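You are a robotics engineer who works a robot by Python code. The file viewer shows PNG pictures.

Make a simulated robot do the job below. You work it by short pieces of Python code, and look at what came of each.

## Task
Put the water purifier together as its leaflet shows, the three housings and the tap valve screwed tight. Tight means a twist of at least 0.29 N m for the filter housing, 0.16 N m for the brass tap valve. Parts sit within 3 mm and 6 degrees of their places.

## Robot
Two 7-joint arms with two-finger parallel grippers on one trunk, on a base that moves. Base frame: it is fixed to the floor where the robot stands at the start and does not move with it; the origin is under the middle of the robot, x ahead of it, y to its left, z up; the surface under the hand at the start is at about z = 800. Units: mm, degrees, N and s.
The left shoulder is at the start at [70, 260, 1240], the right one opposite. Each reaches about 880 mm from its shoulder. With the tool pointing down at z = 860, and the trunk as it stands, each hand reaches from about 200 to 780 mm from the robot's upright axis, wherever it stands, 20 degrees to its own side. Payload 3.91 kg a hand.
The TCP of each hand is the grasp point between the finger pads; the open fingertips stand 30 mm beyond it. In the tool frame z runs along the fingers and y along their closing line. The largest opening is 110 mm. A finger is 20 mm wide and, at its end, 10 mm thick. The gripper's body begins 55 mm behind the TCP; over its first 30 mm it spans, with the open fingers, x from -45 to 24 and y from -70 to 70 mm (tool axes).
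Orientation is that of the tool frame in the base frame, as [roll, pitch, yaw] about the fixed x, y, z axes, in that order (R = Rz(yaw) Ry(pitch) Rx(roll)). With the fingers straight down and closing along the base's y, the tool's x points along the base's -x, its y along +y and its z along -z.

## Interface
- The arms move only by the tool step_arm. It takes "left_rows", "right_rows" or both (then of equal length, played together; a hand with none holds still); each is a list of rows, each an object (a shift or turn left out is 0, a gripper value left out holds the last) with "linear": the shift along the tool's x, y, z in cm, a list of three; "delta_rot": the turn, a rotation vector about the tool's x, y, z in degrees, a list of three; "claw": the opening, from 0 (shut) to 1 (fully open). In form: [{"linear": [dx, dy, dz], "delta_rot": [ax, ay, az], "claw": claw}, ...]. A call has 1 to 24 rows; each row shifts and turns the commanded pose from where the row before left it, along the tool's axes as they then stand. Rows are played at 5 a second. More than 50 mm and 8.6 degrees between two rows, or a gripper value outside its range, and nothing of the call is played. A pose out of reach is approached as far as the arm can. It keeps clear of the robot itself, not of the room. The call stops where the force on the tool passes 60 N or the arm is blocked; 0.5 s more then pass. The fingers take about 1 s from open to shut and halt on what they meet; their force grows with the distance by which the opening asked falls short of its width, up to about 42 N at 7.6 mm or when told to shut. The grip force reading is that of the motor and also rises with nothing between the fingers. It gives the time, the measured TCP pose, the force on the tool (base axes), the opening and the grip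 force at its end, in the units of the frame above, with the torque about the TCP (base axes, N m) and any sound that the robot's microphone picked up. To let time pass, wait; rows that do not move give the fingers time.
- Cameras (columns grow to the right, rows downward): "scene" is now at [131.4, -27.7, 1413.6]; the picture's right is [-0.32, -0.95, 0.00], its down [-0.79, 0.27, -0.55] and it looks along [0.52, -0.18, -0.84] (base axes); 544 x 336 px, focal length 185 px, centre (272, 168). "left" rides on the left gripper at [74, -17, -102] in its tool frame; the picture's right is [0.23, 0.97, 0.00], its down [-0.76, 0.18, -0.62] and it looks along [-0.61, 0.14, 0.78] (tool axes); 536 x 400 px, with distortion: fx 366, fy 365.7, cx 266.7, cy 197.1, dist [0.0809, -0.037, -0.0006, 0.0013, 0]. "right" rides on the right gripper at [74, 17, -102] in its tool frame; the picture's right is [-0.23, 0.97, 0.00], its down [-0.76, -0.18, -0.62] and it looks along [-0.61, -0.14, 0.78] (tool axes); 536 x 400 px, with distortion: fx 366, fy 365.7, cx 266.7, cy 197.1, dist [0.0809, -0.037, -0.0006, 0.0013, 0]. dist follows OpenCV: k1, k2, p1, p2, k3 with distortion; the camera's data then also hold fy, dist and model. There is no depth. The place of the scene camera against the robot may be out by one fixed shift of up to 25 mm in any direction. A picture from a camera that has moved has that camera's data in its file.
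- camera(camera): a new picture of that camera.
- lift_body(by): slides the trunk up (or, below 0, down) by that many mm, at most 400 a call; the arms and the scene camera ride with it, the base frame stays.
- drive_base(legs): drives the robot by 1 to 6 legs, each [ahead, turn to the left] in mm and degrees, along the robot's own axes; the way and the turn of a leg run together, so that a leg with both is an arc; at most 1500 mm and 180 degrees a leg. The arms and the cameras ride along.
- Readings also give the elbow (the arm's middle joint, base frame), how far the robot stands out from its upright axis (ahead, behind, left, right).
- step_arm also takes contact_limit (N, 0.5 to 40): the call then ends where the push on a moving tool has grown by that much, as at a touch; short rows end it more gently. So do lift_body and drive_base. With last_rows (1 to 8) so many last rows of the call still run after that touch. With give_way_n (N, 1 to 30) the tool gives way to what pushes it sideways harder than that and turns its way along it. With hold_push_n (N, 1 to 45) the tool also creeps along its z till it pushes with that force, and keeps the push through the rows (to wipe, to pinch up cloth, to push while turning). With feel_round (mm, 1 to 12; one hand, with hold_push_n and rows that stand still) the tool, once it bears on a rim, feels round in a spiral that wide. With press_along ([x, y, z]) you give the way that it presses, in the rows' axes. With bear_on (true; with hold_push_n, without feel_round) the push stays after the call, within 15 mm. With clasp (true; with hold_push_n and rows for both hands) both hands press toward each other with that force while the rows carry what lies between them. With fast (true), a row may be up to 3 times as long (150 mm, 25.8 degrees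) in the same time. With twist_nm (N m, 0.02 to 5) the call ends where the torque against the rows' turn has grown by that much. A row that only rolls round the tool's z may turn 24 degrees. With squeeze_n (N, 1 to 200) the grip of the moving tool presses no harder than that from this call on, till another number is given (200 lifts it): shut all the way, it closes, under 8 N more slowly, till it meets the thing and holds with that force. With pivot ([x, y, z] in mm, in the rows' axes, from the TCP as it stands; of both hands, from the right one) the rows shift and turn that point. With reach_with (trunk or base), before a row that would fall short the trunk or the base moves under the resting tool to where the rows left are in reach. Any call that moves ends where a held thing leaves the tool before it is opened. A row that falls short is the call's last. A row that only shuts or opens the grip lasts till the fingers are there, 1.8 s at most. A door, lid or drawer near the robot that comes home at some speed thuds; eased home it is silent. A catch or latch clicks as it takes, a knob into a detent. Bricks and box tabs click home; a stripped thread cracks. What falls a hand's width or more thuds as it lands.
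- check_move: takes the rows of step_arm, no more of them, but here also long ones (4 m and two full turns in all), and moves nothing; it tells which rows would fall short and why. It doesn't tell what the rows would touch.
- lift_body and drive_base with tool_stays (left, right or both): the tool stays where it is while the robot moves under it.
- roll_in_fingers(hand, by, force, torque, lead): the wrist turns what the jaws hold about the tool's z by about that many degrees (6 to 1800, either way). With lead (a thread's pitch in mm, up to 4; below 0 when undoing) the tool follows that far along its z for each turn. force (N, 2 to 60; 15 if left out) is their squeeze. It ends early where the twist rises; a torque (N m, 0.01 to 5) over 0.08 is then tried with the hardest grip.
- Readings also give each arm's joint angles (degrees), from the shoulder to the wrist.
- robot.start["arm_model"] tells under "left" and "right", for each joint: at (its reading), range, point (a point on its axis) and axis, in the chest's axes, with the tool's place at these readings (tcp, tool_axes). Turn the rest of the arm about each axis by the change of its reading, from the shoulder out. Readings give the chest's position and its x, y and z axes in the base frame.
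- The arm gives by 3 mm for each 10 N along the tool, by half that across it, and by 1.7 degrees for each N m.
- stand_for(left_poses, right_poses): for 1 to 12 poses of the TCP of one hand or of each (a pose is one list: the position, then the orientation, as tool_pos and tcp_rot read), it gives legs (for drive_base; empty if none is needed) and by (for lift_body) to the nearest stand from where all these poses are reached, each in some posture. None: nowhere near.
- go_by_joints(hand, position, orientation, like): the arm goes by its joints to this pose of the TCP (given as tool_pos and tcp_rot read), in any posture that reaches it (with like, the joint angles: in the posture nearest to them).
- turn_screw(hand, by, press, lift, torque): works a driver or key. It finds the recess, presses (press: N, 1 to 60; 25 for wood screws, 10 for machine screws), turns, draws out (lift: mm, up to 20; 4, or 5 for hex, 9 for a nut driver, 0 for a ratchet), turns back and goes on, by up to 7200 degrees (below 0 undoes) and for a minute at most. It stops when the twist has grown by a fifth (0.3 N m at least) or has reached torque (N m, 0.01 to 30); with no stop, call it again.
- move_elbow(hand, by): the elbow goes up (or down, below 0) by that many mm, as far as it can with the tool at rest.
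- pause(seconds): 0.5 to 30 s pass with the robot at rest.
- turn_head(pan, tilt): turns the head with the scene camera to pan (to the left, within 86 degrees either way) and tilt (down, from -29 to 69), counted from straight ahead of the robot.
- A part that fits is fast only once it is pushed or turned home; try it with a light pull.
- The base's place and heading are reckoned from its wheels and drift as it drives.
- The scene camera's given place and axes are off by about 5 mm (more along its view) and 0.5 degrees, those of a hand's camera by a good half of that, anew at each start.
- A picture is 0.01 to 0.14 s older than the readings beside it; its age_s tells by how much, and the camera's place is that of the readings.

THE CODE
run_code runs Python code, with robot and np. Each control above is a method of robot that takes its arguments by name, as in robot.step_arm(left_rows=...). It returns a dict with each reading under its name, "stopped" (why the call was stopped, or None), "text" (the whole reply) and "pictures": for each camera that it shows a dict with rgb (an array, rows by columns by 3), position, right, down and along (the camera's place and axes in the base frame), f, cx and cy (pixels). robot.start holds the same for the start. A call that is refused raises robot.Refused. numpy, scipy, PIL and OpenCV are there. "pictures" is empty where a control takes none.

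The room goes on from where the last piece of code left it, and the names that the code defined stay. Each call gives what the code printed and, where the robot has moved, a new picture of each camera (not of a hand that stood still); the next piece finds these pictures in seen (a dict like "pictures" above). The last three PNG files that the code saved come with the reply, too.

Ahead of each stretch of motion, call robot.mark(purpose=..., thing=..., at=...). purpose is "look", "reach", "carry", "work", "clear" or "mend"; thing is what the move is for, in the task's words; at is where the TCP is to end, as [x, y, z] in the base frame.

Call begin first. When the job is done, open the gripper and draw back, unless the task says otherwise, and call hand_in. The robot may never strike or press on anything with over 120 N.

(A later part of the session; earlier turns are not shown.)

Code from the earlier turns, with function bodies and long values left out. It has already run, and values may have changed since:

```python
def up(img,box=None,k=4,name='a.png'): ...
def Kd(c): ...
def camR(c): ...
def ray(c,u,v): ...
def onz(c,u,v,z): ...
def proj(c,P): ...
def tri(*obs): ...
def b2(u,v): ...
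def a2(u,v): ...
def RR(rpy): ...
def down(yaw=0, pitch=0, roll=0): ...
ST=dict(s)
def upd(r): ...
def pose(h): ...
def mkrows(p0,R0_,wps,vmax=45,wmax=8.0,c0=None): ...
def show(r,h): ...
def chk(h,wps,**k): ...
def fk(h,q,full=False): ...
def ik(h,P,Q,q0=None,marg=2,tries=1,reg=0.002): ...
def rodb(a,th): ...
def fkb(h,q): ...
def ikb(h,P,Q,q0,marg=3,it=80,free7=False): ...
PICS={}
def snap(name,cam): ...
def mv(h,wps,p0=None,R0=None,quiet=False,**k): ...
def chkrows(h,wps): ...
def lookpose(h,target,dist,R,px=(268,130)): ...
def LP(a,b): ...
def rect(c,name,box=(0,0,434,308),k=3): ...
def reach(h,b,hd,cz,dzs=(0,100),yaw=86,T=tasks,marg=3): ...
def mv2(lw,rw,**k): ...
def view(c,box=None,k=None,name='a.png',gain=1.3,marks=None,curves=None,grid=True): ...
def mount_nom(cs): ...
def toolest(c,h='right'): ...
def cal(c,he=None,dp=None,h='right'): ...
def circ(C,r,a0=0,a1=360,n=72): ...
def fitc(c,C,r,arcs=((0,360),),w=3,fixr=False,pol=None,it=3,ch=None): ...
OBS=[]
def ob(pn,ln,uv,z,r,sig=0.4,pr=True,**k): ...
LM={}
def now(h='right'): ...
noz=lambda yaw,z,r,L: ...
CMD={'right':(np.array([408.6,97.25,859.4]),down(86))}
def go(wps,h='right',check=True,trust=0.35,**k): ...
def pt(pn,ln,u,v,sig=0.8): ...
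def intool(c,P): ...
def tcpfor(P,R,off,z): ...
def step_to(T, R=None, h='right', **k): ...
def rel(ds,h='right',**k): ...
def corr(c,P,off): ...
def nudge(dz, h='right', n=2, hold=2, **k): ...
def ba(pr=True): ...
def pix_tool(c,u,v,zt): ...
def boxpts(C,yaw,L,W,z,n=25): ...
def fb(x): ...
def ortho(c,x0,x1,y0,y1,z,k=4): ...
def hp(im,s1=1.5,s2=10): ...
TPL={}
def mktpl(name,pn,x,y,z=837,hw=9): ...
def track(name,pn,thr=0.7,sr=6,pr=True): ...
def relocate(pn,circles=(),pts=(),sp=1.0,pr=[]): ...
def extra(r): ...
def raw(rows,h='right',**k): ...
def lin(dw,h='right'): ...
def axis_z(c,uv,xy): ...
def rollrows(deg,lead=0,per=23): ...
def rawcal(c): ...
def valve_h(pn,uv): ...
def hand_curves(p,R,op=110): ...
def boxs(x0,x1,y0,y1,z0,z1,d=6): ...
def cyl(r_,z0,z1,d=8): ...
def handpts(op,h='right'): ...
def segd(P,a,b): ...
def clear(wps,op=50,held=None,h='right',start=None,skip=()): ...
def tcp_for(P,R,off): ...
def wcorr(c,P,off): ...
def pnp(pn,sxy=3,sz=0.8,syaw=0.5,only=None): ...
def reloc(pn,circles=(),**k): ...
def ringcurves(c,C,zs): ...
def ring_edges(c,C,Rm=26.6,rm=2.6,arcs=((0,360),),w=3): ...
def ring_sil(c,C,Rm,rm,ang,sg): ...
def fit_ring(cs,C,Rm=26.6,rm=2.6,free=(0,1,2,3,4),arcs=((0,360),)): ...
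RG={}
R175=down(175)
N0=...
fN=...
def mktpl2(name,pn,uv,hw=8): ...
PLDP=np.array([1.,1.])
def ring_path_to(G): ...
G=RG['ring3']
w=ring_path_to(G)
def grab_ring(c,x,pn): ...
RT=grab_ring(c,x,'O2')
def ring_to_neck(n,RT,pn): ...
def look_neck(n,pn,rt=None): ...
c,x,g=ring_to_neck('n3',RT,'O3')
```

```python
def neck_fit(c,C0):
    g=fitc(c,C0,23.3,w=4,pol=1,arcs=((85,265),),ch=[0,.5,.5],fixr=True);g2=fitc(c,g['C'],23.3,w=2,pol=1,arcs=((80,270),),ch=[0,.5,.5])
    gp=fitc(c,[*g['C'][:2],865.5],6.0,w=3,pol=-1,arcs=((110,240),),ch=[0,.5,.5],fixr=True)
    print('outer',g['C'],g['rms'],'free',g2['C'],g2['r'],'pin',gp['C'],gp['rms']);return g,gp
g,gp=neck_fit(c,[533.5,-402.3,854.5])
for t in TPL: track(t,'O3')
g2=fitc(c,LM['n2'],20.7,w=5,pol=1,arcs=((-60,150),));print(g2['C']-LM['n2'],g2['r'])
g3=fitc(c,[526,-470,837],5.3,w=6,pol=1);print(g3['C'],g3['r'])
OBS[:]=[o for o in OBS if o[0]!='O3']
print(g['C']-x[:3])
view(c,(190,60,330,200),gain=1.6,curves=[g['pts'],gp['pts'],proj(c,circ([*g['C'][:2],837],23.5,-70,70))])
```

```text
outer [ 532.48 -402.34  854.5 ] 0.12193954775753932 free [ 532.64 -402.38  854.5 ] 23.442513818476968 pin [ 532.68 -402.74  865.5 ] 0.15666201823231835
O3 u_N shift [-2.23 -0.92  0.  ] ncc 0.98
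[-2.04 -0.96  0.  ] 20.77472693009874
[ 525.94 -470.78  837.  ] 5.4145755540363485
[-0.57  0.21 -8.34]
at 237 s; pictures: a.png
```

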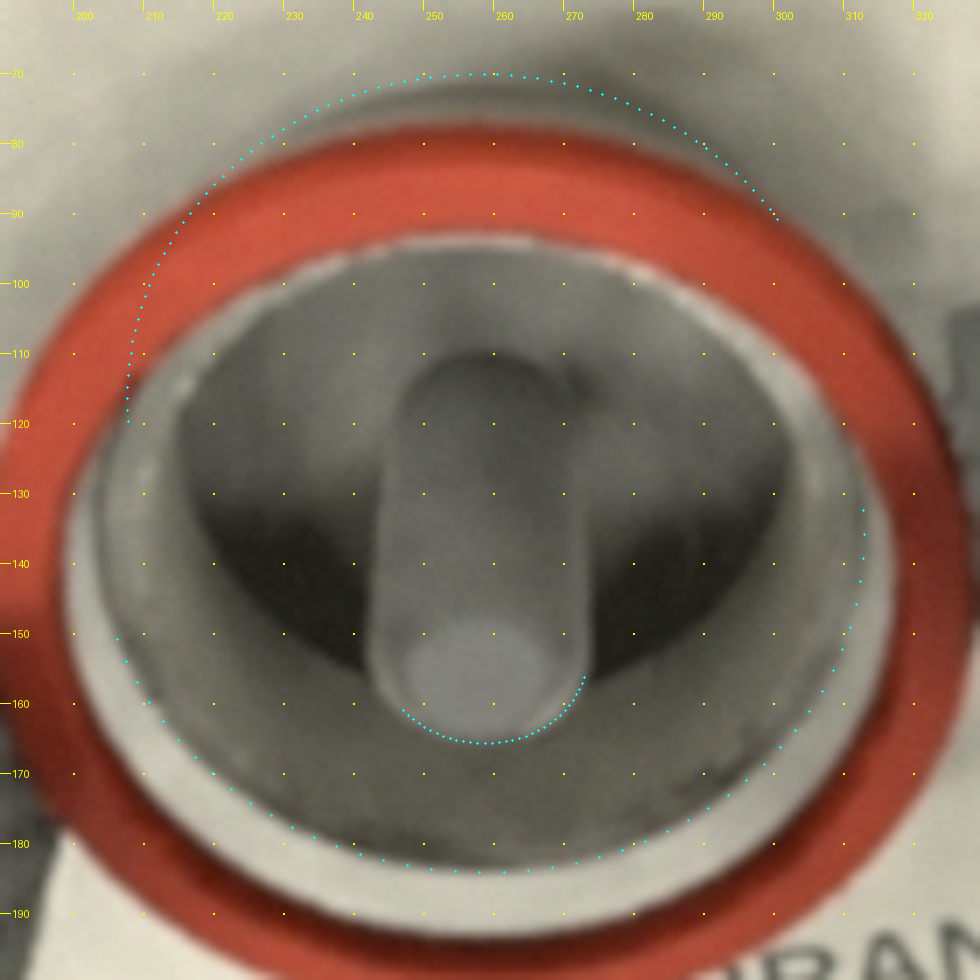

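```python
robot.mark(purpose='work',thing='O-ring',at=[533.4,-402.4,867])
r=rel([dict(d=[-0.7,0.3,-1.5],n=1),dict(d=[0,0,-21.5],v=2.2)],contact_limit=3.5,trust=0)
c=cal(snap('O4','right'));p,R=c['T'];x=fit_ring([c],p+R.apply(RT),26.5,2.6,free=(0,1,2,4));print(p,intool(c,x[:3]))
view(c,(150,50,380,240),gain=1.6)
```

```text
t 240.0 stop: stopped in row 11 (right hand): the force on the tool changed by as much as was asked; the commanded pose now lies on the row's line, as far along as the tool got | right pos [533.7, -400.4, 869.0] rot [180.0, -0.1, -4.8] F [0.7, 0.2, 0.8] M [-0.01, 0.01, 0.06] open 57.1 gf 12.4 J [82.6, 76.5, -118.9, 98.7, -54.4, -6.8, -44.5]
    ["stopped in row 11 (right hand): the force on the tool changed by as much as was asked; the commanded pose now lies on the row's line, as far along as the tool got"]
ring [ 532.41 -401.26  843.4    26.5     2.52] n [63] med 0.35
[ 533.27 -401.28  869.27] [-0.88  0.04 25.86]
at 240 s; pictures: scene, right, a.png
```

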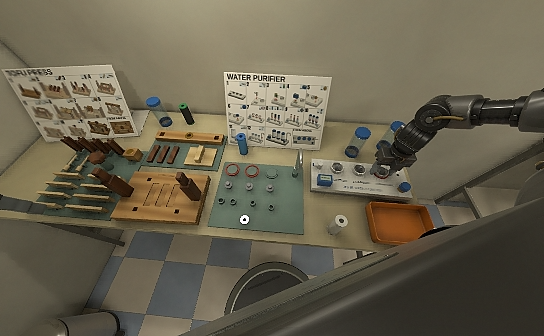

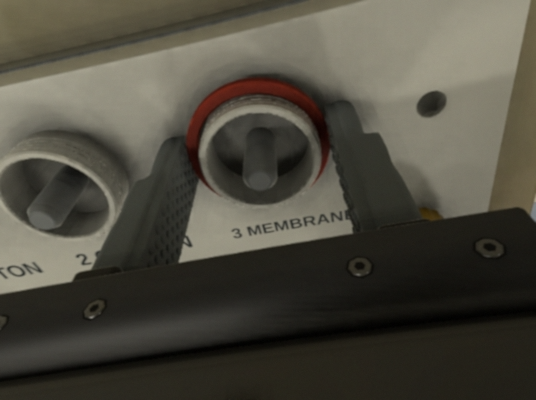

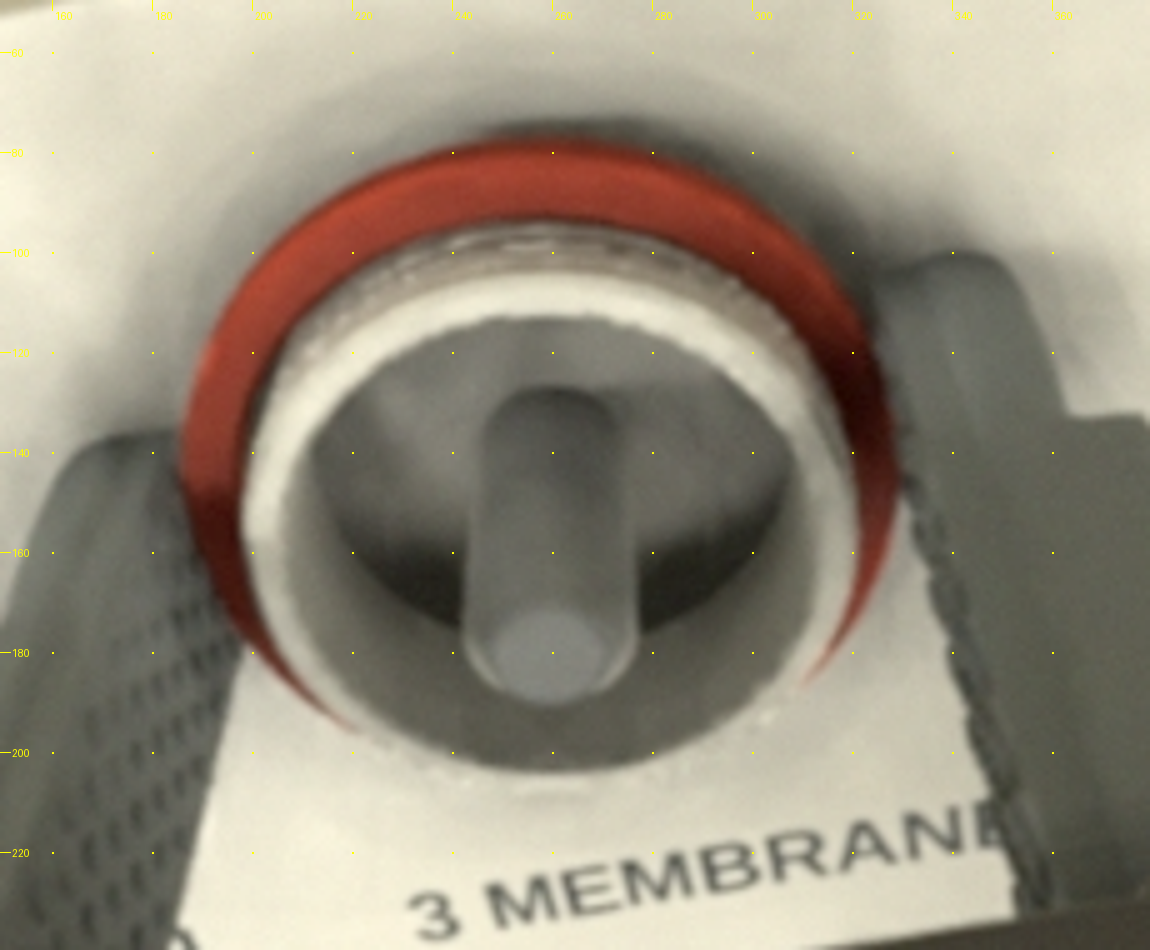

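```python
r=nudge(-3,n=3);print(now()[0])
```

```text
t 241.0 stop: None | right pos [533.5, -400.4, 869.0] rot [180.0, -0.1, -4.8] F [0.5, -1.2, 9.2] M [0.0, 0.07, 0.01] open 57.1 gf 12.1 J [82.5, 76.4, -118.8, 98.4, -54.4, -6.7, -44.5]
[ 533.07 -401.23  869.27]
at 241 s; pictures: scene
```

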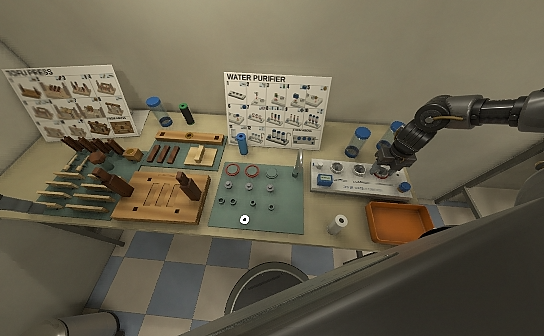

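```python
def release_ring(pn,n,relief=3):
    p,R=CMD['right'];p=p+[0,0,relief]
    robot.mark(purpose='clear',thing='O-ring',at=[p[0],p[1],p[2]+35])
    r=go([dict(p=p+[0,0,0.7],n=1),dict(c=68,n=2),dict(p=p+[0,0,36],n=2),dict(n=1)],trust=0)
    c=cal(snap(pn,'right'))
    g=fitc(c,LM[n]-[PLDP[0],PLDP[1],0],20.7,w=5,pol=1,ch=[0,.5,.5])
    x=fit_ring([c],[*g['C'][:2],840],26.5,2.6,free=(0,1,2),arcs=((-100,100),));print('neck',g['C'],g['r'])
    view(c,(150,20,380,200),gain=1.4,curves=[g['pts']]+[ring_sil(c,[*g['C'][:2],839.5],26.5,2.6,np.radians(np.arange(-110,110,4.)),1)[0]],name='b.png')
PLDP=np.array([1.5,1.0])
release_ring('O5','n3')
def fetch_ring(ln,pn):
    G=RG[ln][:3]+[-1,-1,0]
    robot.mark(purpose='reach',thing='O-ring',at=[G[0],G[1],842])
    p,R=CMD['right']
    w=[dict(p=[p[0]+25,p[1]+40,920]),dict(p=[605,-160,920]),dict(p=[622,-62,915]),dict(p=[612,10,905]),dict(p=[585,50,898])]
    if G[1]>150: w+=[dict(p=[565,120,892])]
    w+=[dict(p=[G[0]+3,G[1]-6,888]),dict(p=[G[0],G[1],880],n=1),dict(p=[G[0],G[1],864],R=R175,n=2),dict(n=2)]
    if clear(w,70)>10:
        r=go(w,trust=0.5);c=cal(snap(pn,'right'))
        x=fit_ring([c],G,26.5,2.9,free=(0,1,2,4));print(intool(c,x[:3]))
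        view(c,(130,20,400,240),curves=[ring_sil(c,x[:3],x[3],x[4],np.radians(np.arange(0,360,4.)),sg)[0] for sg in(1,-1)])
        return c,x
c,x=fetch_ring('ring2','O6')
```

```text
t 242.8 stop: None | right pos [536.0, -402.5, 904.7] rot [180.0, 0.0, -4.8] F [0.4, -0.6, -0.9] M [0.03, -0.03, 0.0] open 68.2 gf 0.2 J [86.9, 79.1, -116.0, 101.6, -61.5, -6.2, -43.8]
   err [ 2.5  -1.3  -0.27] [ 0.04  0.11 -0.02]
ring [ 531.6  -401.67  838.35   26.5     2.6 ] n [72] med 0.25
neck [ 532.27 -402.11  854.5 ] 20.819791308923847
clear {'spout': (22, [619.0, -41.0, 912.0])}
t 247.1 stop: None | right pos [551.3, 111.8, 864.5] rot [179.8, 0.1, -5.2] F [-0.8, 0.5, -0.1] M [-0.03, -0.01, -0.04] open 68.2 gf 0.1 J [78.7, 5.7, -108.5, 68.0, -67.8, -3.2, -0.9]
   err [2.84 0.89 0.38] [-0.13  0.09 -0.22]
ring [547.87 111.35 814.88  26.5    2.87] n [144] med 0.25
[-2.61  0.65 49.5 ]
at 247 s; pictures: scene, right, b.png, a.png
```

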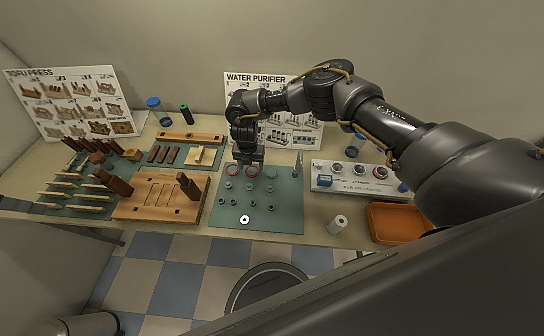

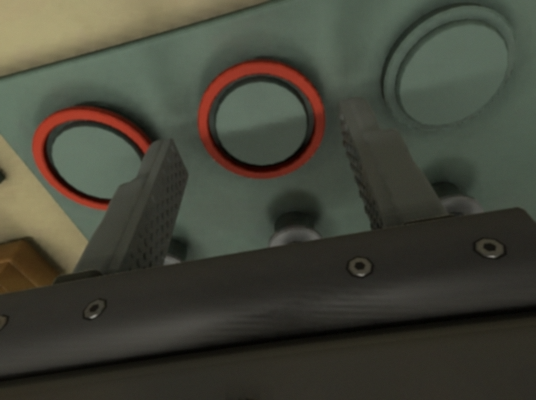

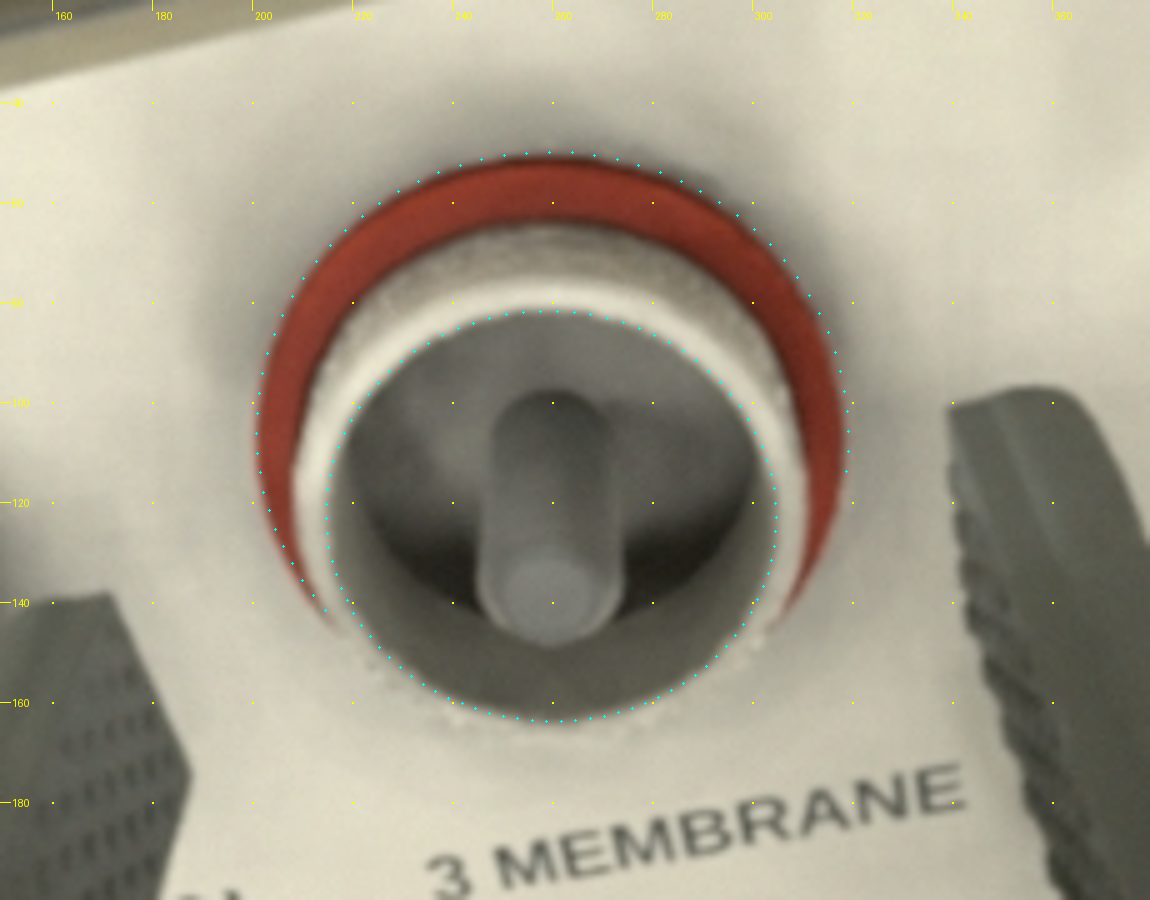

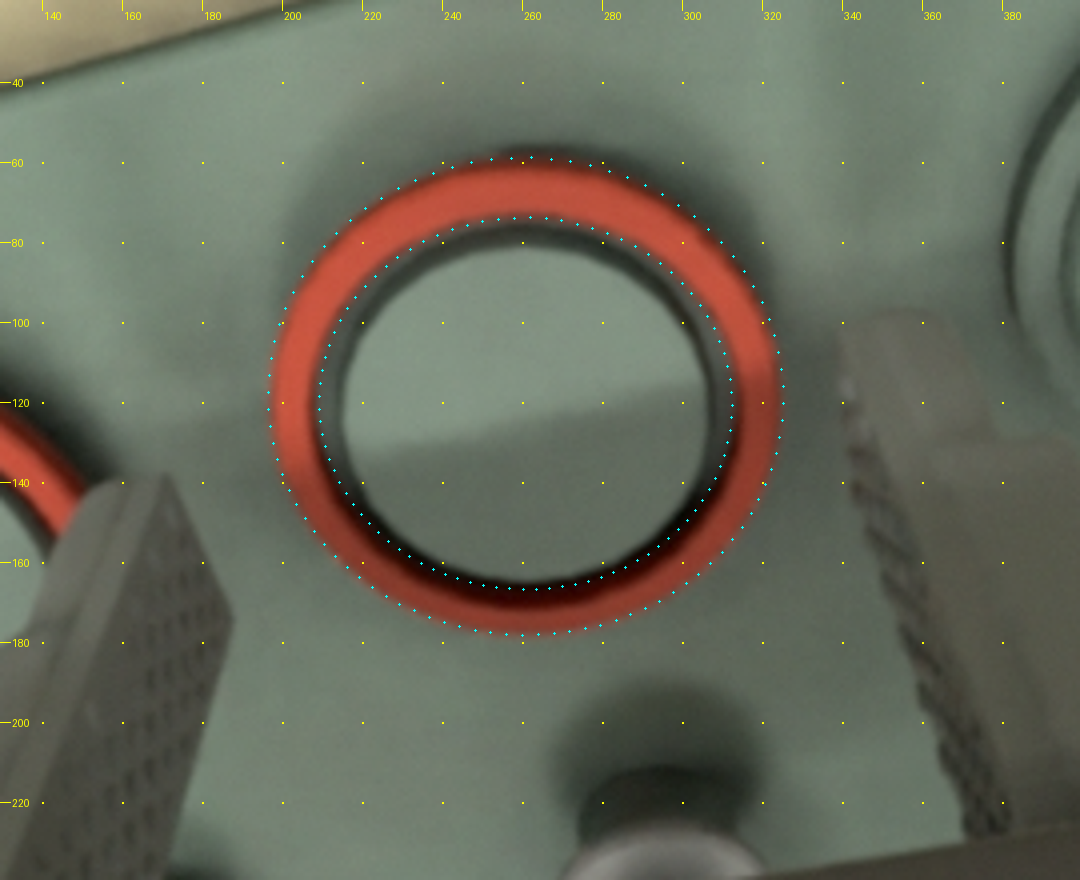

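```python
def grab_ring(c,x,pn):
    e=intool(c,x[:3])-[0,-0.2,27.0];d=c['T'][1].apply(e)
    r=rel([dict(d=[d[0],d[1],-6],n=1,c=68),dict(d=[0,0,d[2]+6],v=8),dict(n=1),dict(c=0,n=1)],squeeze_n=15,trust=0)
    c=cal(snap(pn,'right'));p,R=c['T']
    x=fit_ring([c],p+R.apply([0,-.3,27]),26.5,2.9,free=(0,1,2,4));print('in tool',intool(c,x[:3]))
    return intool(c,x[:3])
def look_neck(n,pn,rt=None):
    c=cal(snap(pn,'right'));p,R=c['T']
    x=fit_ring([c],p+R.apply(RT if rt is None else rt),26.5,2.6,free=(0,1,2,4))
    g,gp=neck_fit(c,LM[n]-[PLDP[0],PLDP[1],0])
    print('tool',p,'ring in tool',intool(c,x[:3]),'d',(g['C']-x[:3]),'d pin',gp['C']-x[:3])
    view(c,(150,50,380,240),gain=1.4,curves=[g['pts'],gp['pts']]+[ring_sil(c,x[:3],x[3],x[4],np.radians(np.arange(0,360,4.)),sg)[0] for sg in(1,-1)])
    return c,x,g
RT=grab_ring(c,x,'O7')
if 54<ST['right_opening']<60 and 24.5<RT[2]<29: c,x,g=ring_to_neck('n2',RT,'O8')
```

```text
t 249.8 stop: None | right pos [548.5, 109.1, 842.3] rot [179.7, 0.1, -5.2] F [0.2, 0.0, -0.2] M [0.04, 0.0, 0.0] open 57.2 gf 12.1 J [76.5, 5.1, -109.5, 65.6, -65.9, -3.9, -2.5]
   err [ 2.36 -1.49  0.68] [-0.14  0.05 -0.07]
ring [548.33 109.25 816.52  26.5    2.88] n [131] med 0.2
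in tool [-0.47 -0.02 25.85]
clear {'spout': (23, [619.0, -40.0, 912.0]), 'h1': (30, [541.0, -316.0, 887.0])}
t 254.3 stop: None | right pos [540.8, -317.3, 885.7] rot [179.8, 0.1, -5.2] F [-0.6, 0.1, 0.9] M [-0.03, -0.03, 0.01] open 57.2 gf 12.1 J [83.8, 68.2, -115.6, 104.9, -60.2, -9.9, -29.8]
   err [-0.26 -0.99 -1.41] [-0.2   0.13 -0.22]
ring [ 540.34 -317.4   860.48   26.5     2.46] n [130] med 0.13
outer [ 540.41 -316.63  854.5 ] 0.1328869978040433 free [ 540.64 -316.67  854.5 ] 23.469131734752242 pin [ 540.8  -316.98  865.5 ] 0.13840074075085984
tool [ 540.81 -317.45  885.94] ring in tool [-0.43 -0.09 25.46] d [ 0.07  0.77 -5.98] d pin [0.46 0.42 5.02]
at 254 s; pictures: scene, right, a.png
```

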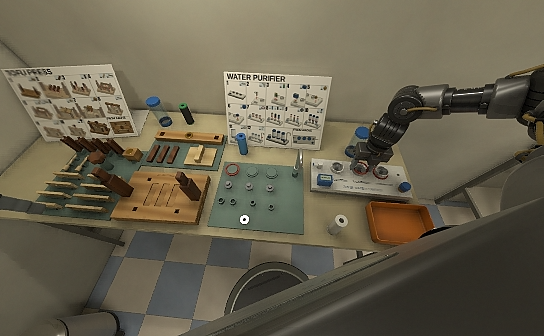

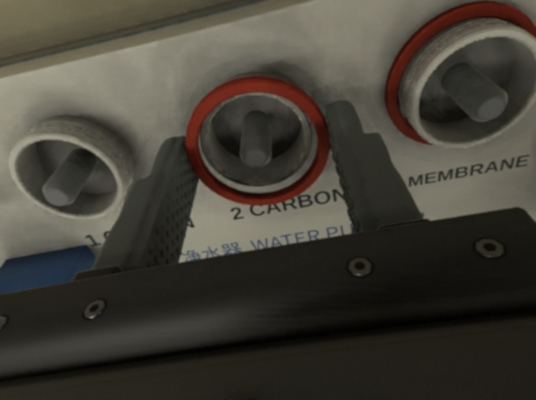

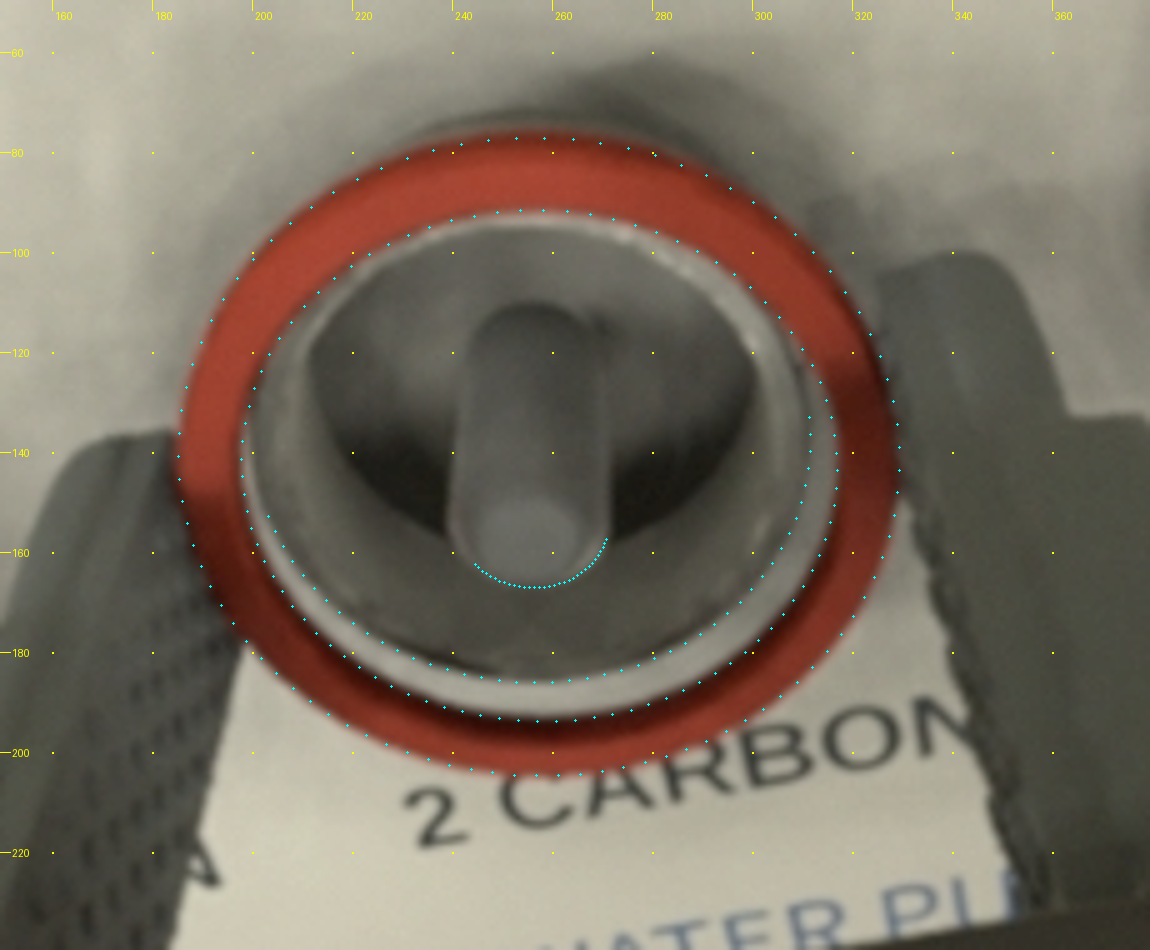

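```python
def lower_ring(d,pn):
    p,R=CMD['right'];robot.mark(purpose='work',thing='O-ring',at=[p[0],p[1],868])
    r=rel([dict(d=[d[0],d[1],-0.7],n=1),dict(d=[0,0,865-p[2]],v=2.2)],contact_limit=4,trust=0)
    c=cal(snap(pn,'right'));p,R=c['T'];x=fit_ring([c],p+R.apply(RT),26.5,2.6,free=(0,1,2,4));print(p,intool(c,x[:3]))
    view(c,(150,50,380,240),gain=1.6,name='c.png');return p
p=lower_ring([0,0.6],'O9')
```

```text
t 256.9 stop: stopped in row 11 (right hand): the force on the tool changed by as much as was asked; the commanded pose now lies on the row's line, as far along as the tool got | right pos [542.9, -315.7, 869.9] rot [179.8, 0.0, -5.2] F [0.2, 0.2, 0.1] M [-0.01, -0.04, -0.04] open 57.1 gf 12.9 J [81.4, 67.1, -115.7, 103.0, -57.8, -10.4, -30.8]
    ["stopped in row 11 (right hand): the force on the tool changed by as much as was asked; the commanded pose now lies on the row's line, as far along as the tool got"]
ring [ 542.33 -316.1   844.59   26.5     2.61] n [76] med 0.39
[ 542.69 -316.09  870.14] [-0.34 -0.04 25.55]
at 257 s; pictures: scene, right, c.png
```

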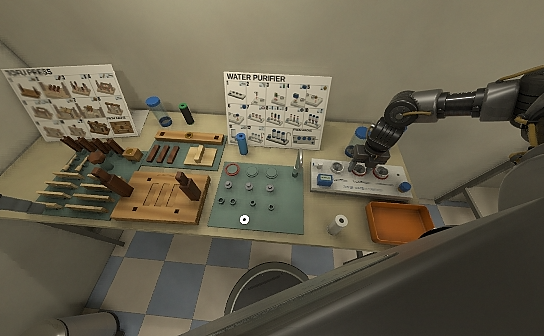

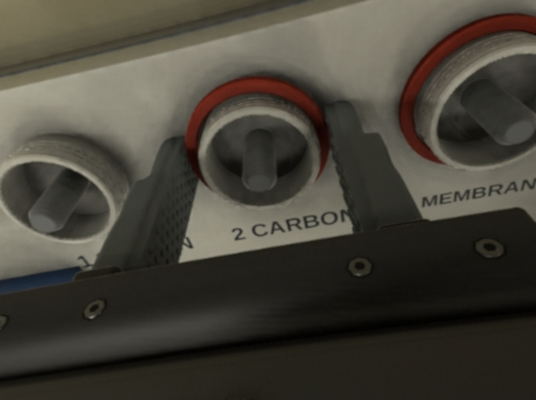

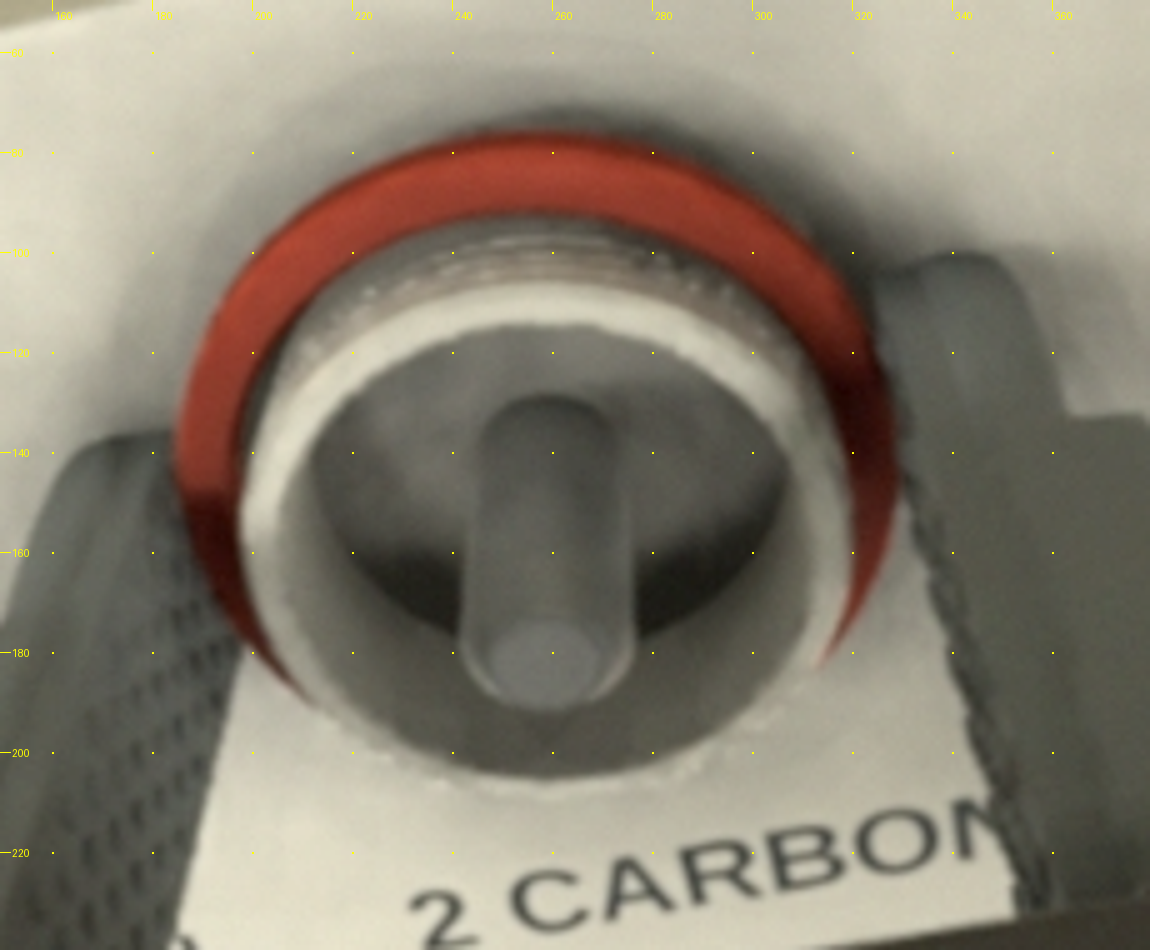

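```python
release_ring('O10','n2',relief=0)
c,x=fetch_ring('ring1','O11')
```

```text
t 258.7 stop: None | right pos [542.6, -314.1, 906.8] rot [179.8, 0.0, -4.8] F [0.7, 0.3, 1.6] M [0.02, 0.01, -0.01] open 68.1 gf 0.1 J [85.8, 69.4, -113.6, 107.3, -64.0, -9.4, -28.8]
   err [-1.34  1.31  0.36] [-0.03 -0.05  0.43]
ring [ 541.77 -316.18  837.71   26.5     2.6 ] n [71] med 0.18
neck [ 541.06 -315.8   854.5 ] 20.704977124711686
clear {'spout': (22, [619.0, -41.0, 912.0]), 'blue': (41, [554.0, 193.0, 864.0])}
t 263.2 stop: None | right pos [553.6, 192.9, 865.4] rot [-179.8, 0.2, -4.9] F [0.6, 0.0, -0.4] M [-0.01, 0.01, 0.0] open 68.1 gf 0.1 J [77.8, -10.2, -110.9, 42.2, -68.3, 5.6, -9.1]
   err [-0.98 -0.65  1.23] [0.16 0.23 0.22]
ring [553.23 192.69 815.33  26.5    2.84] n [144] med 0.24
[ 0.19 -0.02 49.9 ]
at 263 s; pictures: scene, right, b.png, a.png
```

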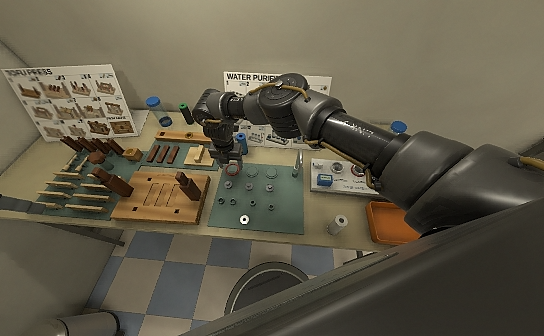

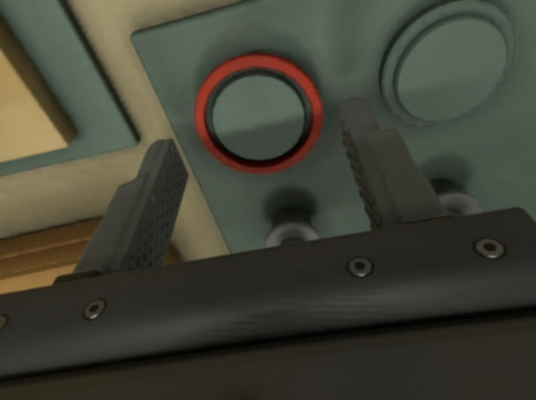

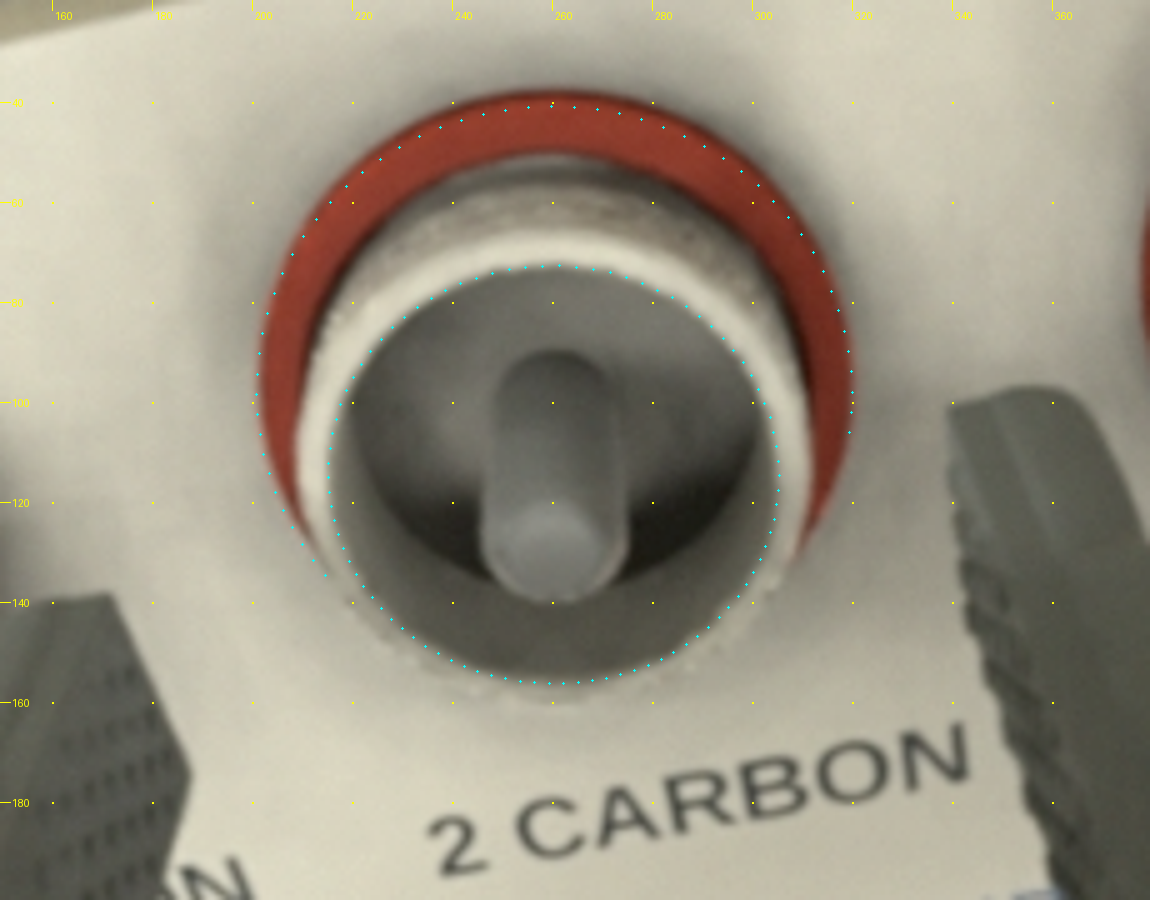

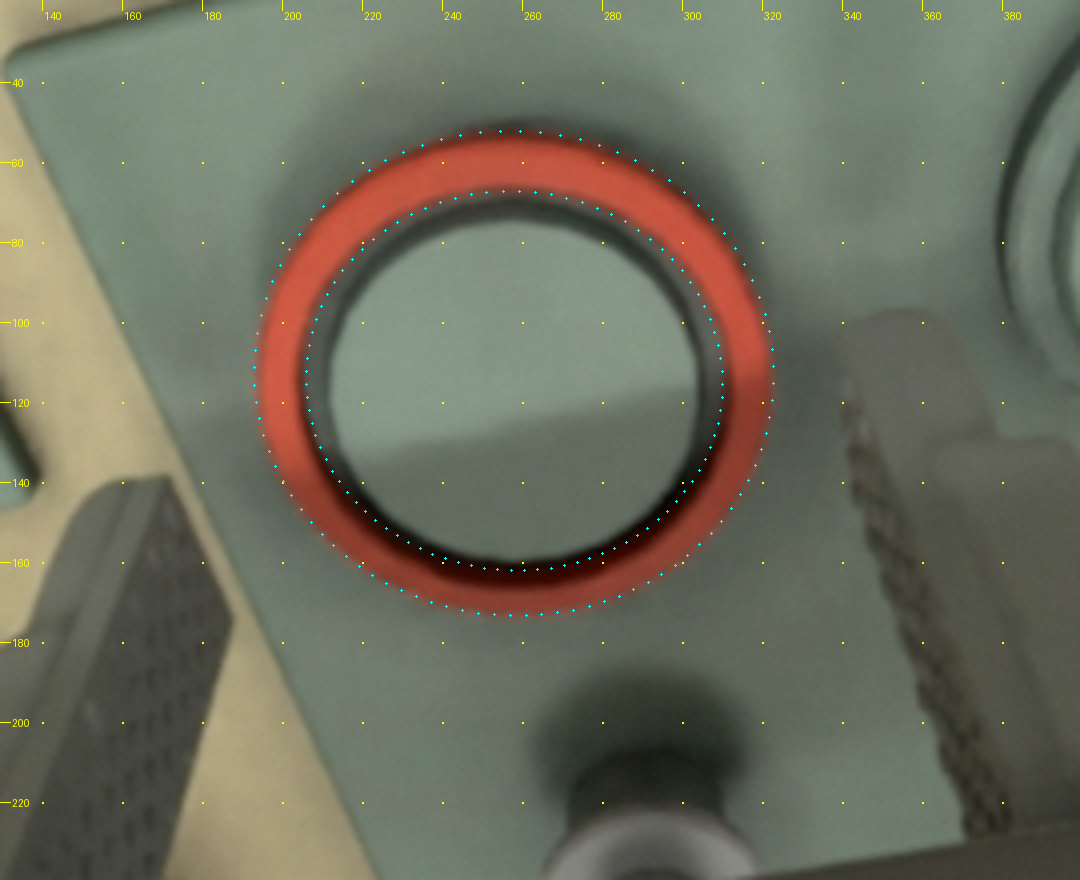

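```python
RT=grab_ring(c,x,'O12')
if 54<ST['right_opening']<60 and 24.5<RT[2]<29: c,x,g=ring_to_neck('n1',RT,'O13')
```

```text
t 265.7 stop: None | right pos [553.3, 193.8, 843.0] rot [-179.4, 0.3, -4.8] F [-0.1, -0.6, 0.6] M [-0.01, -0.02, -0.02] open 57.3 gf 12.2 J [75.4, -11.7, -112.7, 37.9, -66.2, 6.4, -11.1]
   err [-0.8  0.2  1.7] [0.46 0.13 0.17]
ring [553.97 193.32 815.27  26.5    2.88] n [132] med 0.25
in tool [ 1.08 -0.2  28.15]
clear {'spout': (23, [619.0, -40.0, 912.0]), 'blue': (35, [554.0, 193.0, 858.0])}
t 270.1 stop: None | right pos [546.7, -233.3, 889.6] rot [-179.8, -0.1, -4.7] F [0.2, 0.6, 0.1] M [-0.03, -0.04, -0.01] open 57.3 gf 12.1 J [82.0, 57.6, -111.6, 106.1, -63.4, -11.6, -18.3]
   err [-0.93 -2.54 -0.79] [ 0.14 -0.03  0.26]
ring [ 547.53 -233.3   860.43   26.5     2.49] n [131] med 0.18
outer [ 549.86 -231.96  854.5 ] 0.17163221134735984 free [ 549.98 -231.96  854.5 ] 23.400289768167795 pin [ 549.98 -231.95  865.5 ] 0.2504588557892585
tool [ 546.66 -233.5   888.86] ring in tool [ 0.84 -0.19 28.43] d [ 2.33  1.34 -5.93] d pin [2.45 1.35 5.07]
at 270 s; pictures: scene, right, a.png
```

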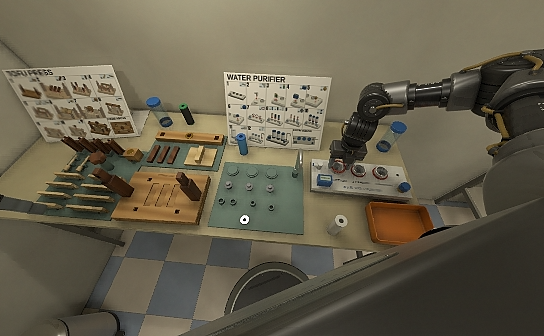

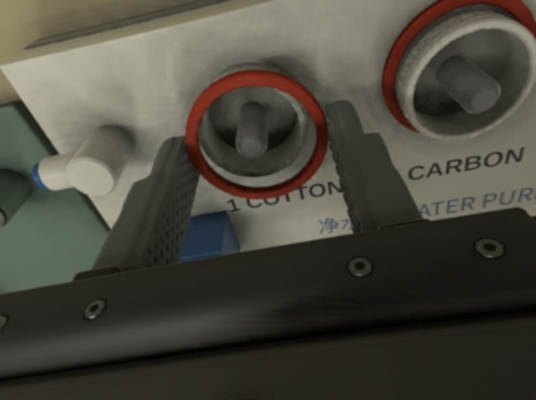

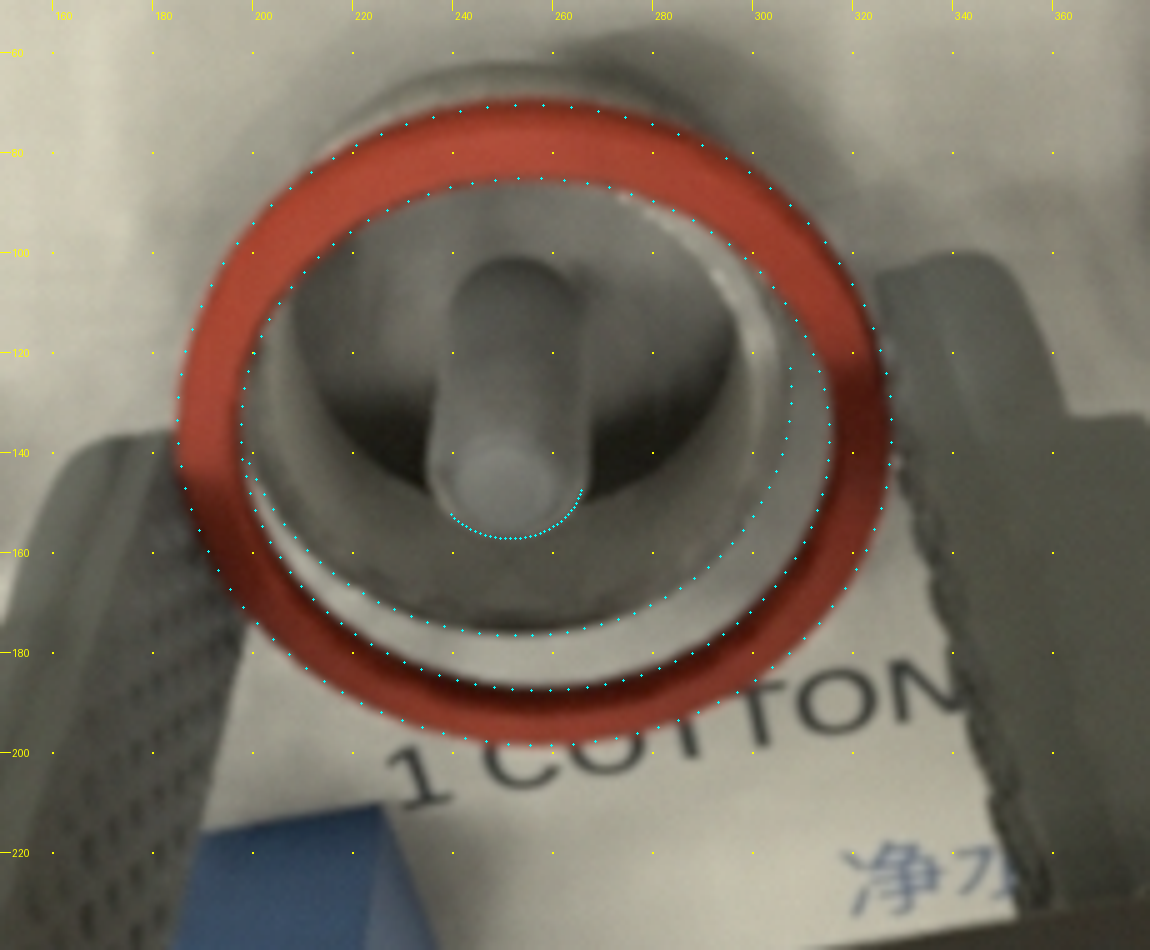

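```python
r=rel([dict(d=[2.0,1.1,-1],n=1),dict(n=2)],trust=0)
c,x,g=look_neck('n1','O14')
d=(g['C']-x[:3])[:2]
if np.linalg.norm(d)<1.2: p=lower_ring(d*0.6,'O15')
```

```text
t 270.8 stop: None | right pos [548.7, -230.4, 886.7] rot [-179.8, 0.0, -4.7] F [-1.4, -0.4, -0.2] M [0.02, -0.02, 0.0] open 57.3 gf 12.0 J [81.8, 57.1, -111.6, 105.5, -63.3, -11.5, -18.4]
   err [-0.42  0.16 -1.05] [0.12 0.04 0.15]
ring [ 549.7  -230.79  859.02   26.5     2.47] n [132] med 0.14
outer [ 549.73 -231.62  854.5 ] 0.06268009146409237 free [ 549.66 -231.58  854.5 ] 23.243044655492135 pin [ 549.77 -232.    865.5 ] 0.25467993437222247
tool [ 548.7  -230.96  887.21] ring in tool [ 1.01 -0.16 28.18] d [ 0.03 -0.83 -4.52] d pin [ 0.06 -1.22  6.48]
t 273.8 stop: stopped in row 12 (right hand): the force on the tool changed by as much as was asked; the commanded pose now lies on the row's line, as far along as the tool got | right pos [548.6, -229.5, 870.2] rot [-179.9, -0.1, -4.7] F [-0.2, -1.5, -0.1] M [-0.05, 0.0, 0.0] open 57.3 gf 12.0 J [79.4, 56.2, -111.7, 103.3, -61.2, -12.4, -19.8]
    ["stopped in row 12 (right hand): the force on the tool changed by as much as was asked; the commanded pose now lies on the row's line, as far along as the tool got"]
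ring [ 549.43 -229.79  841.57   26.5     2.58] n [67] med 0.37
[ 548.3  -229.78  869.77] [ 1.1  -0.03 28.2 ]
at 274 s; pictures: scene, right, a.png, c.png
```

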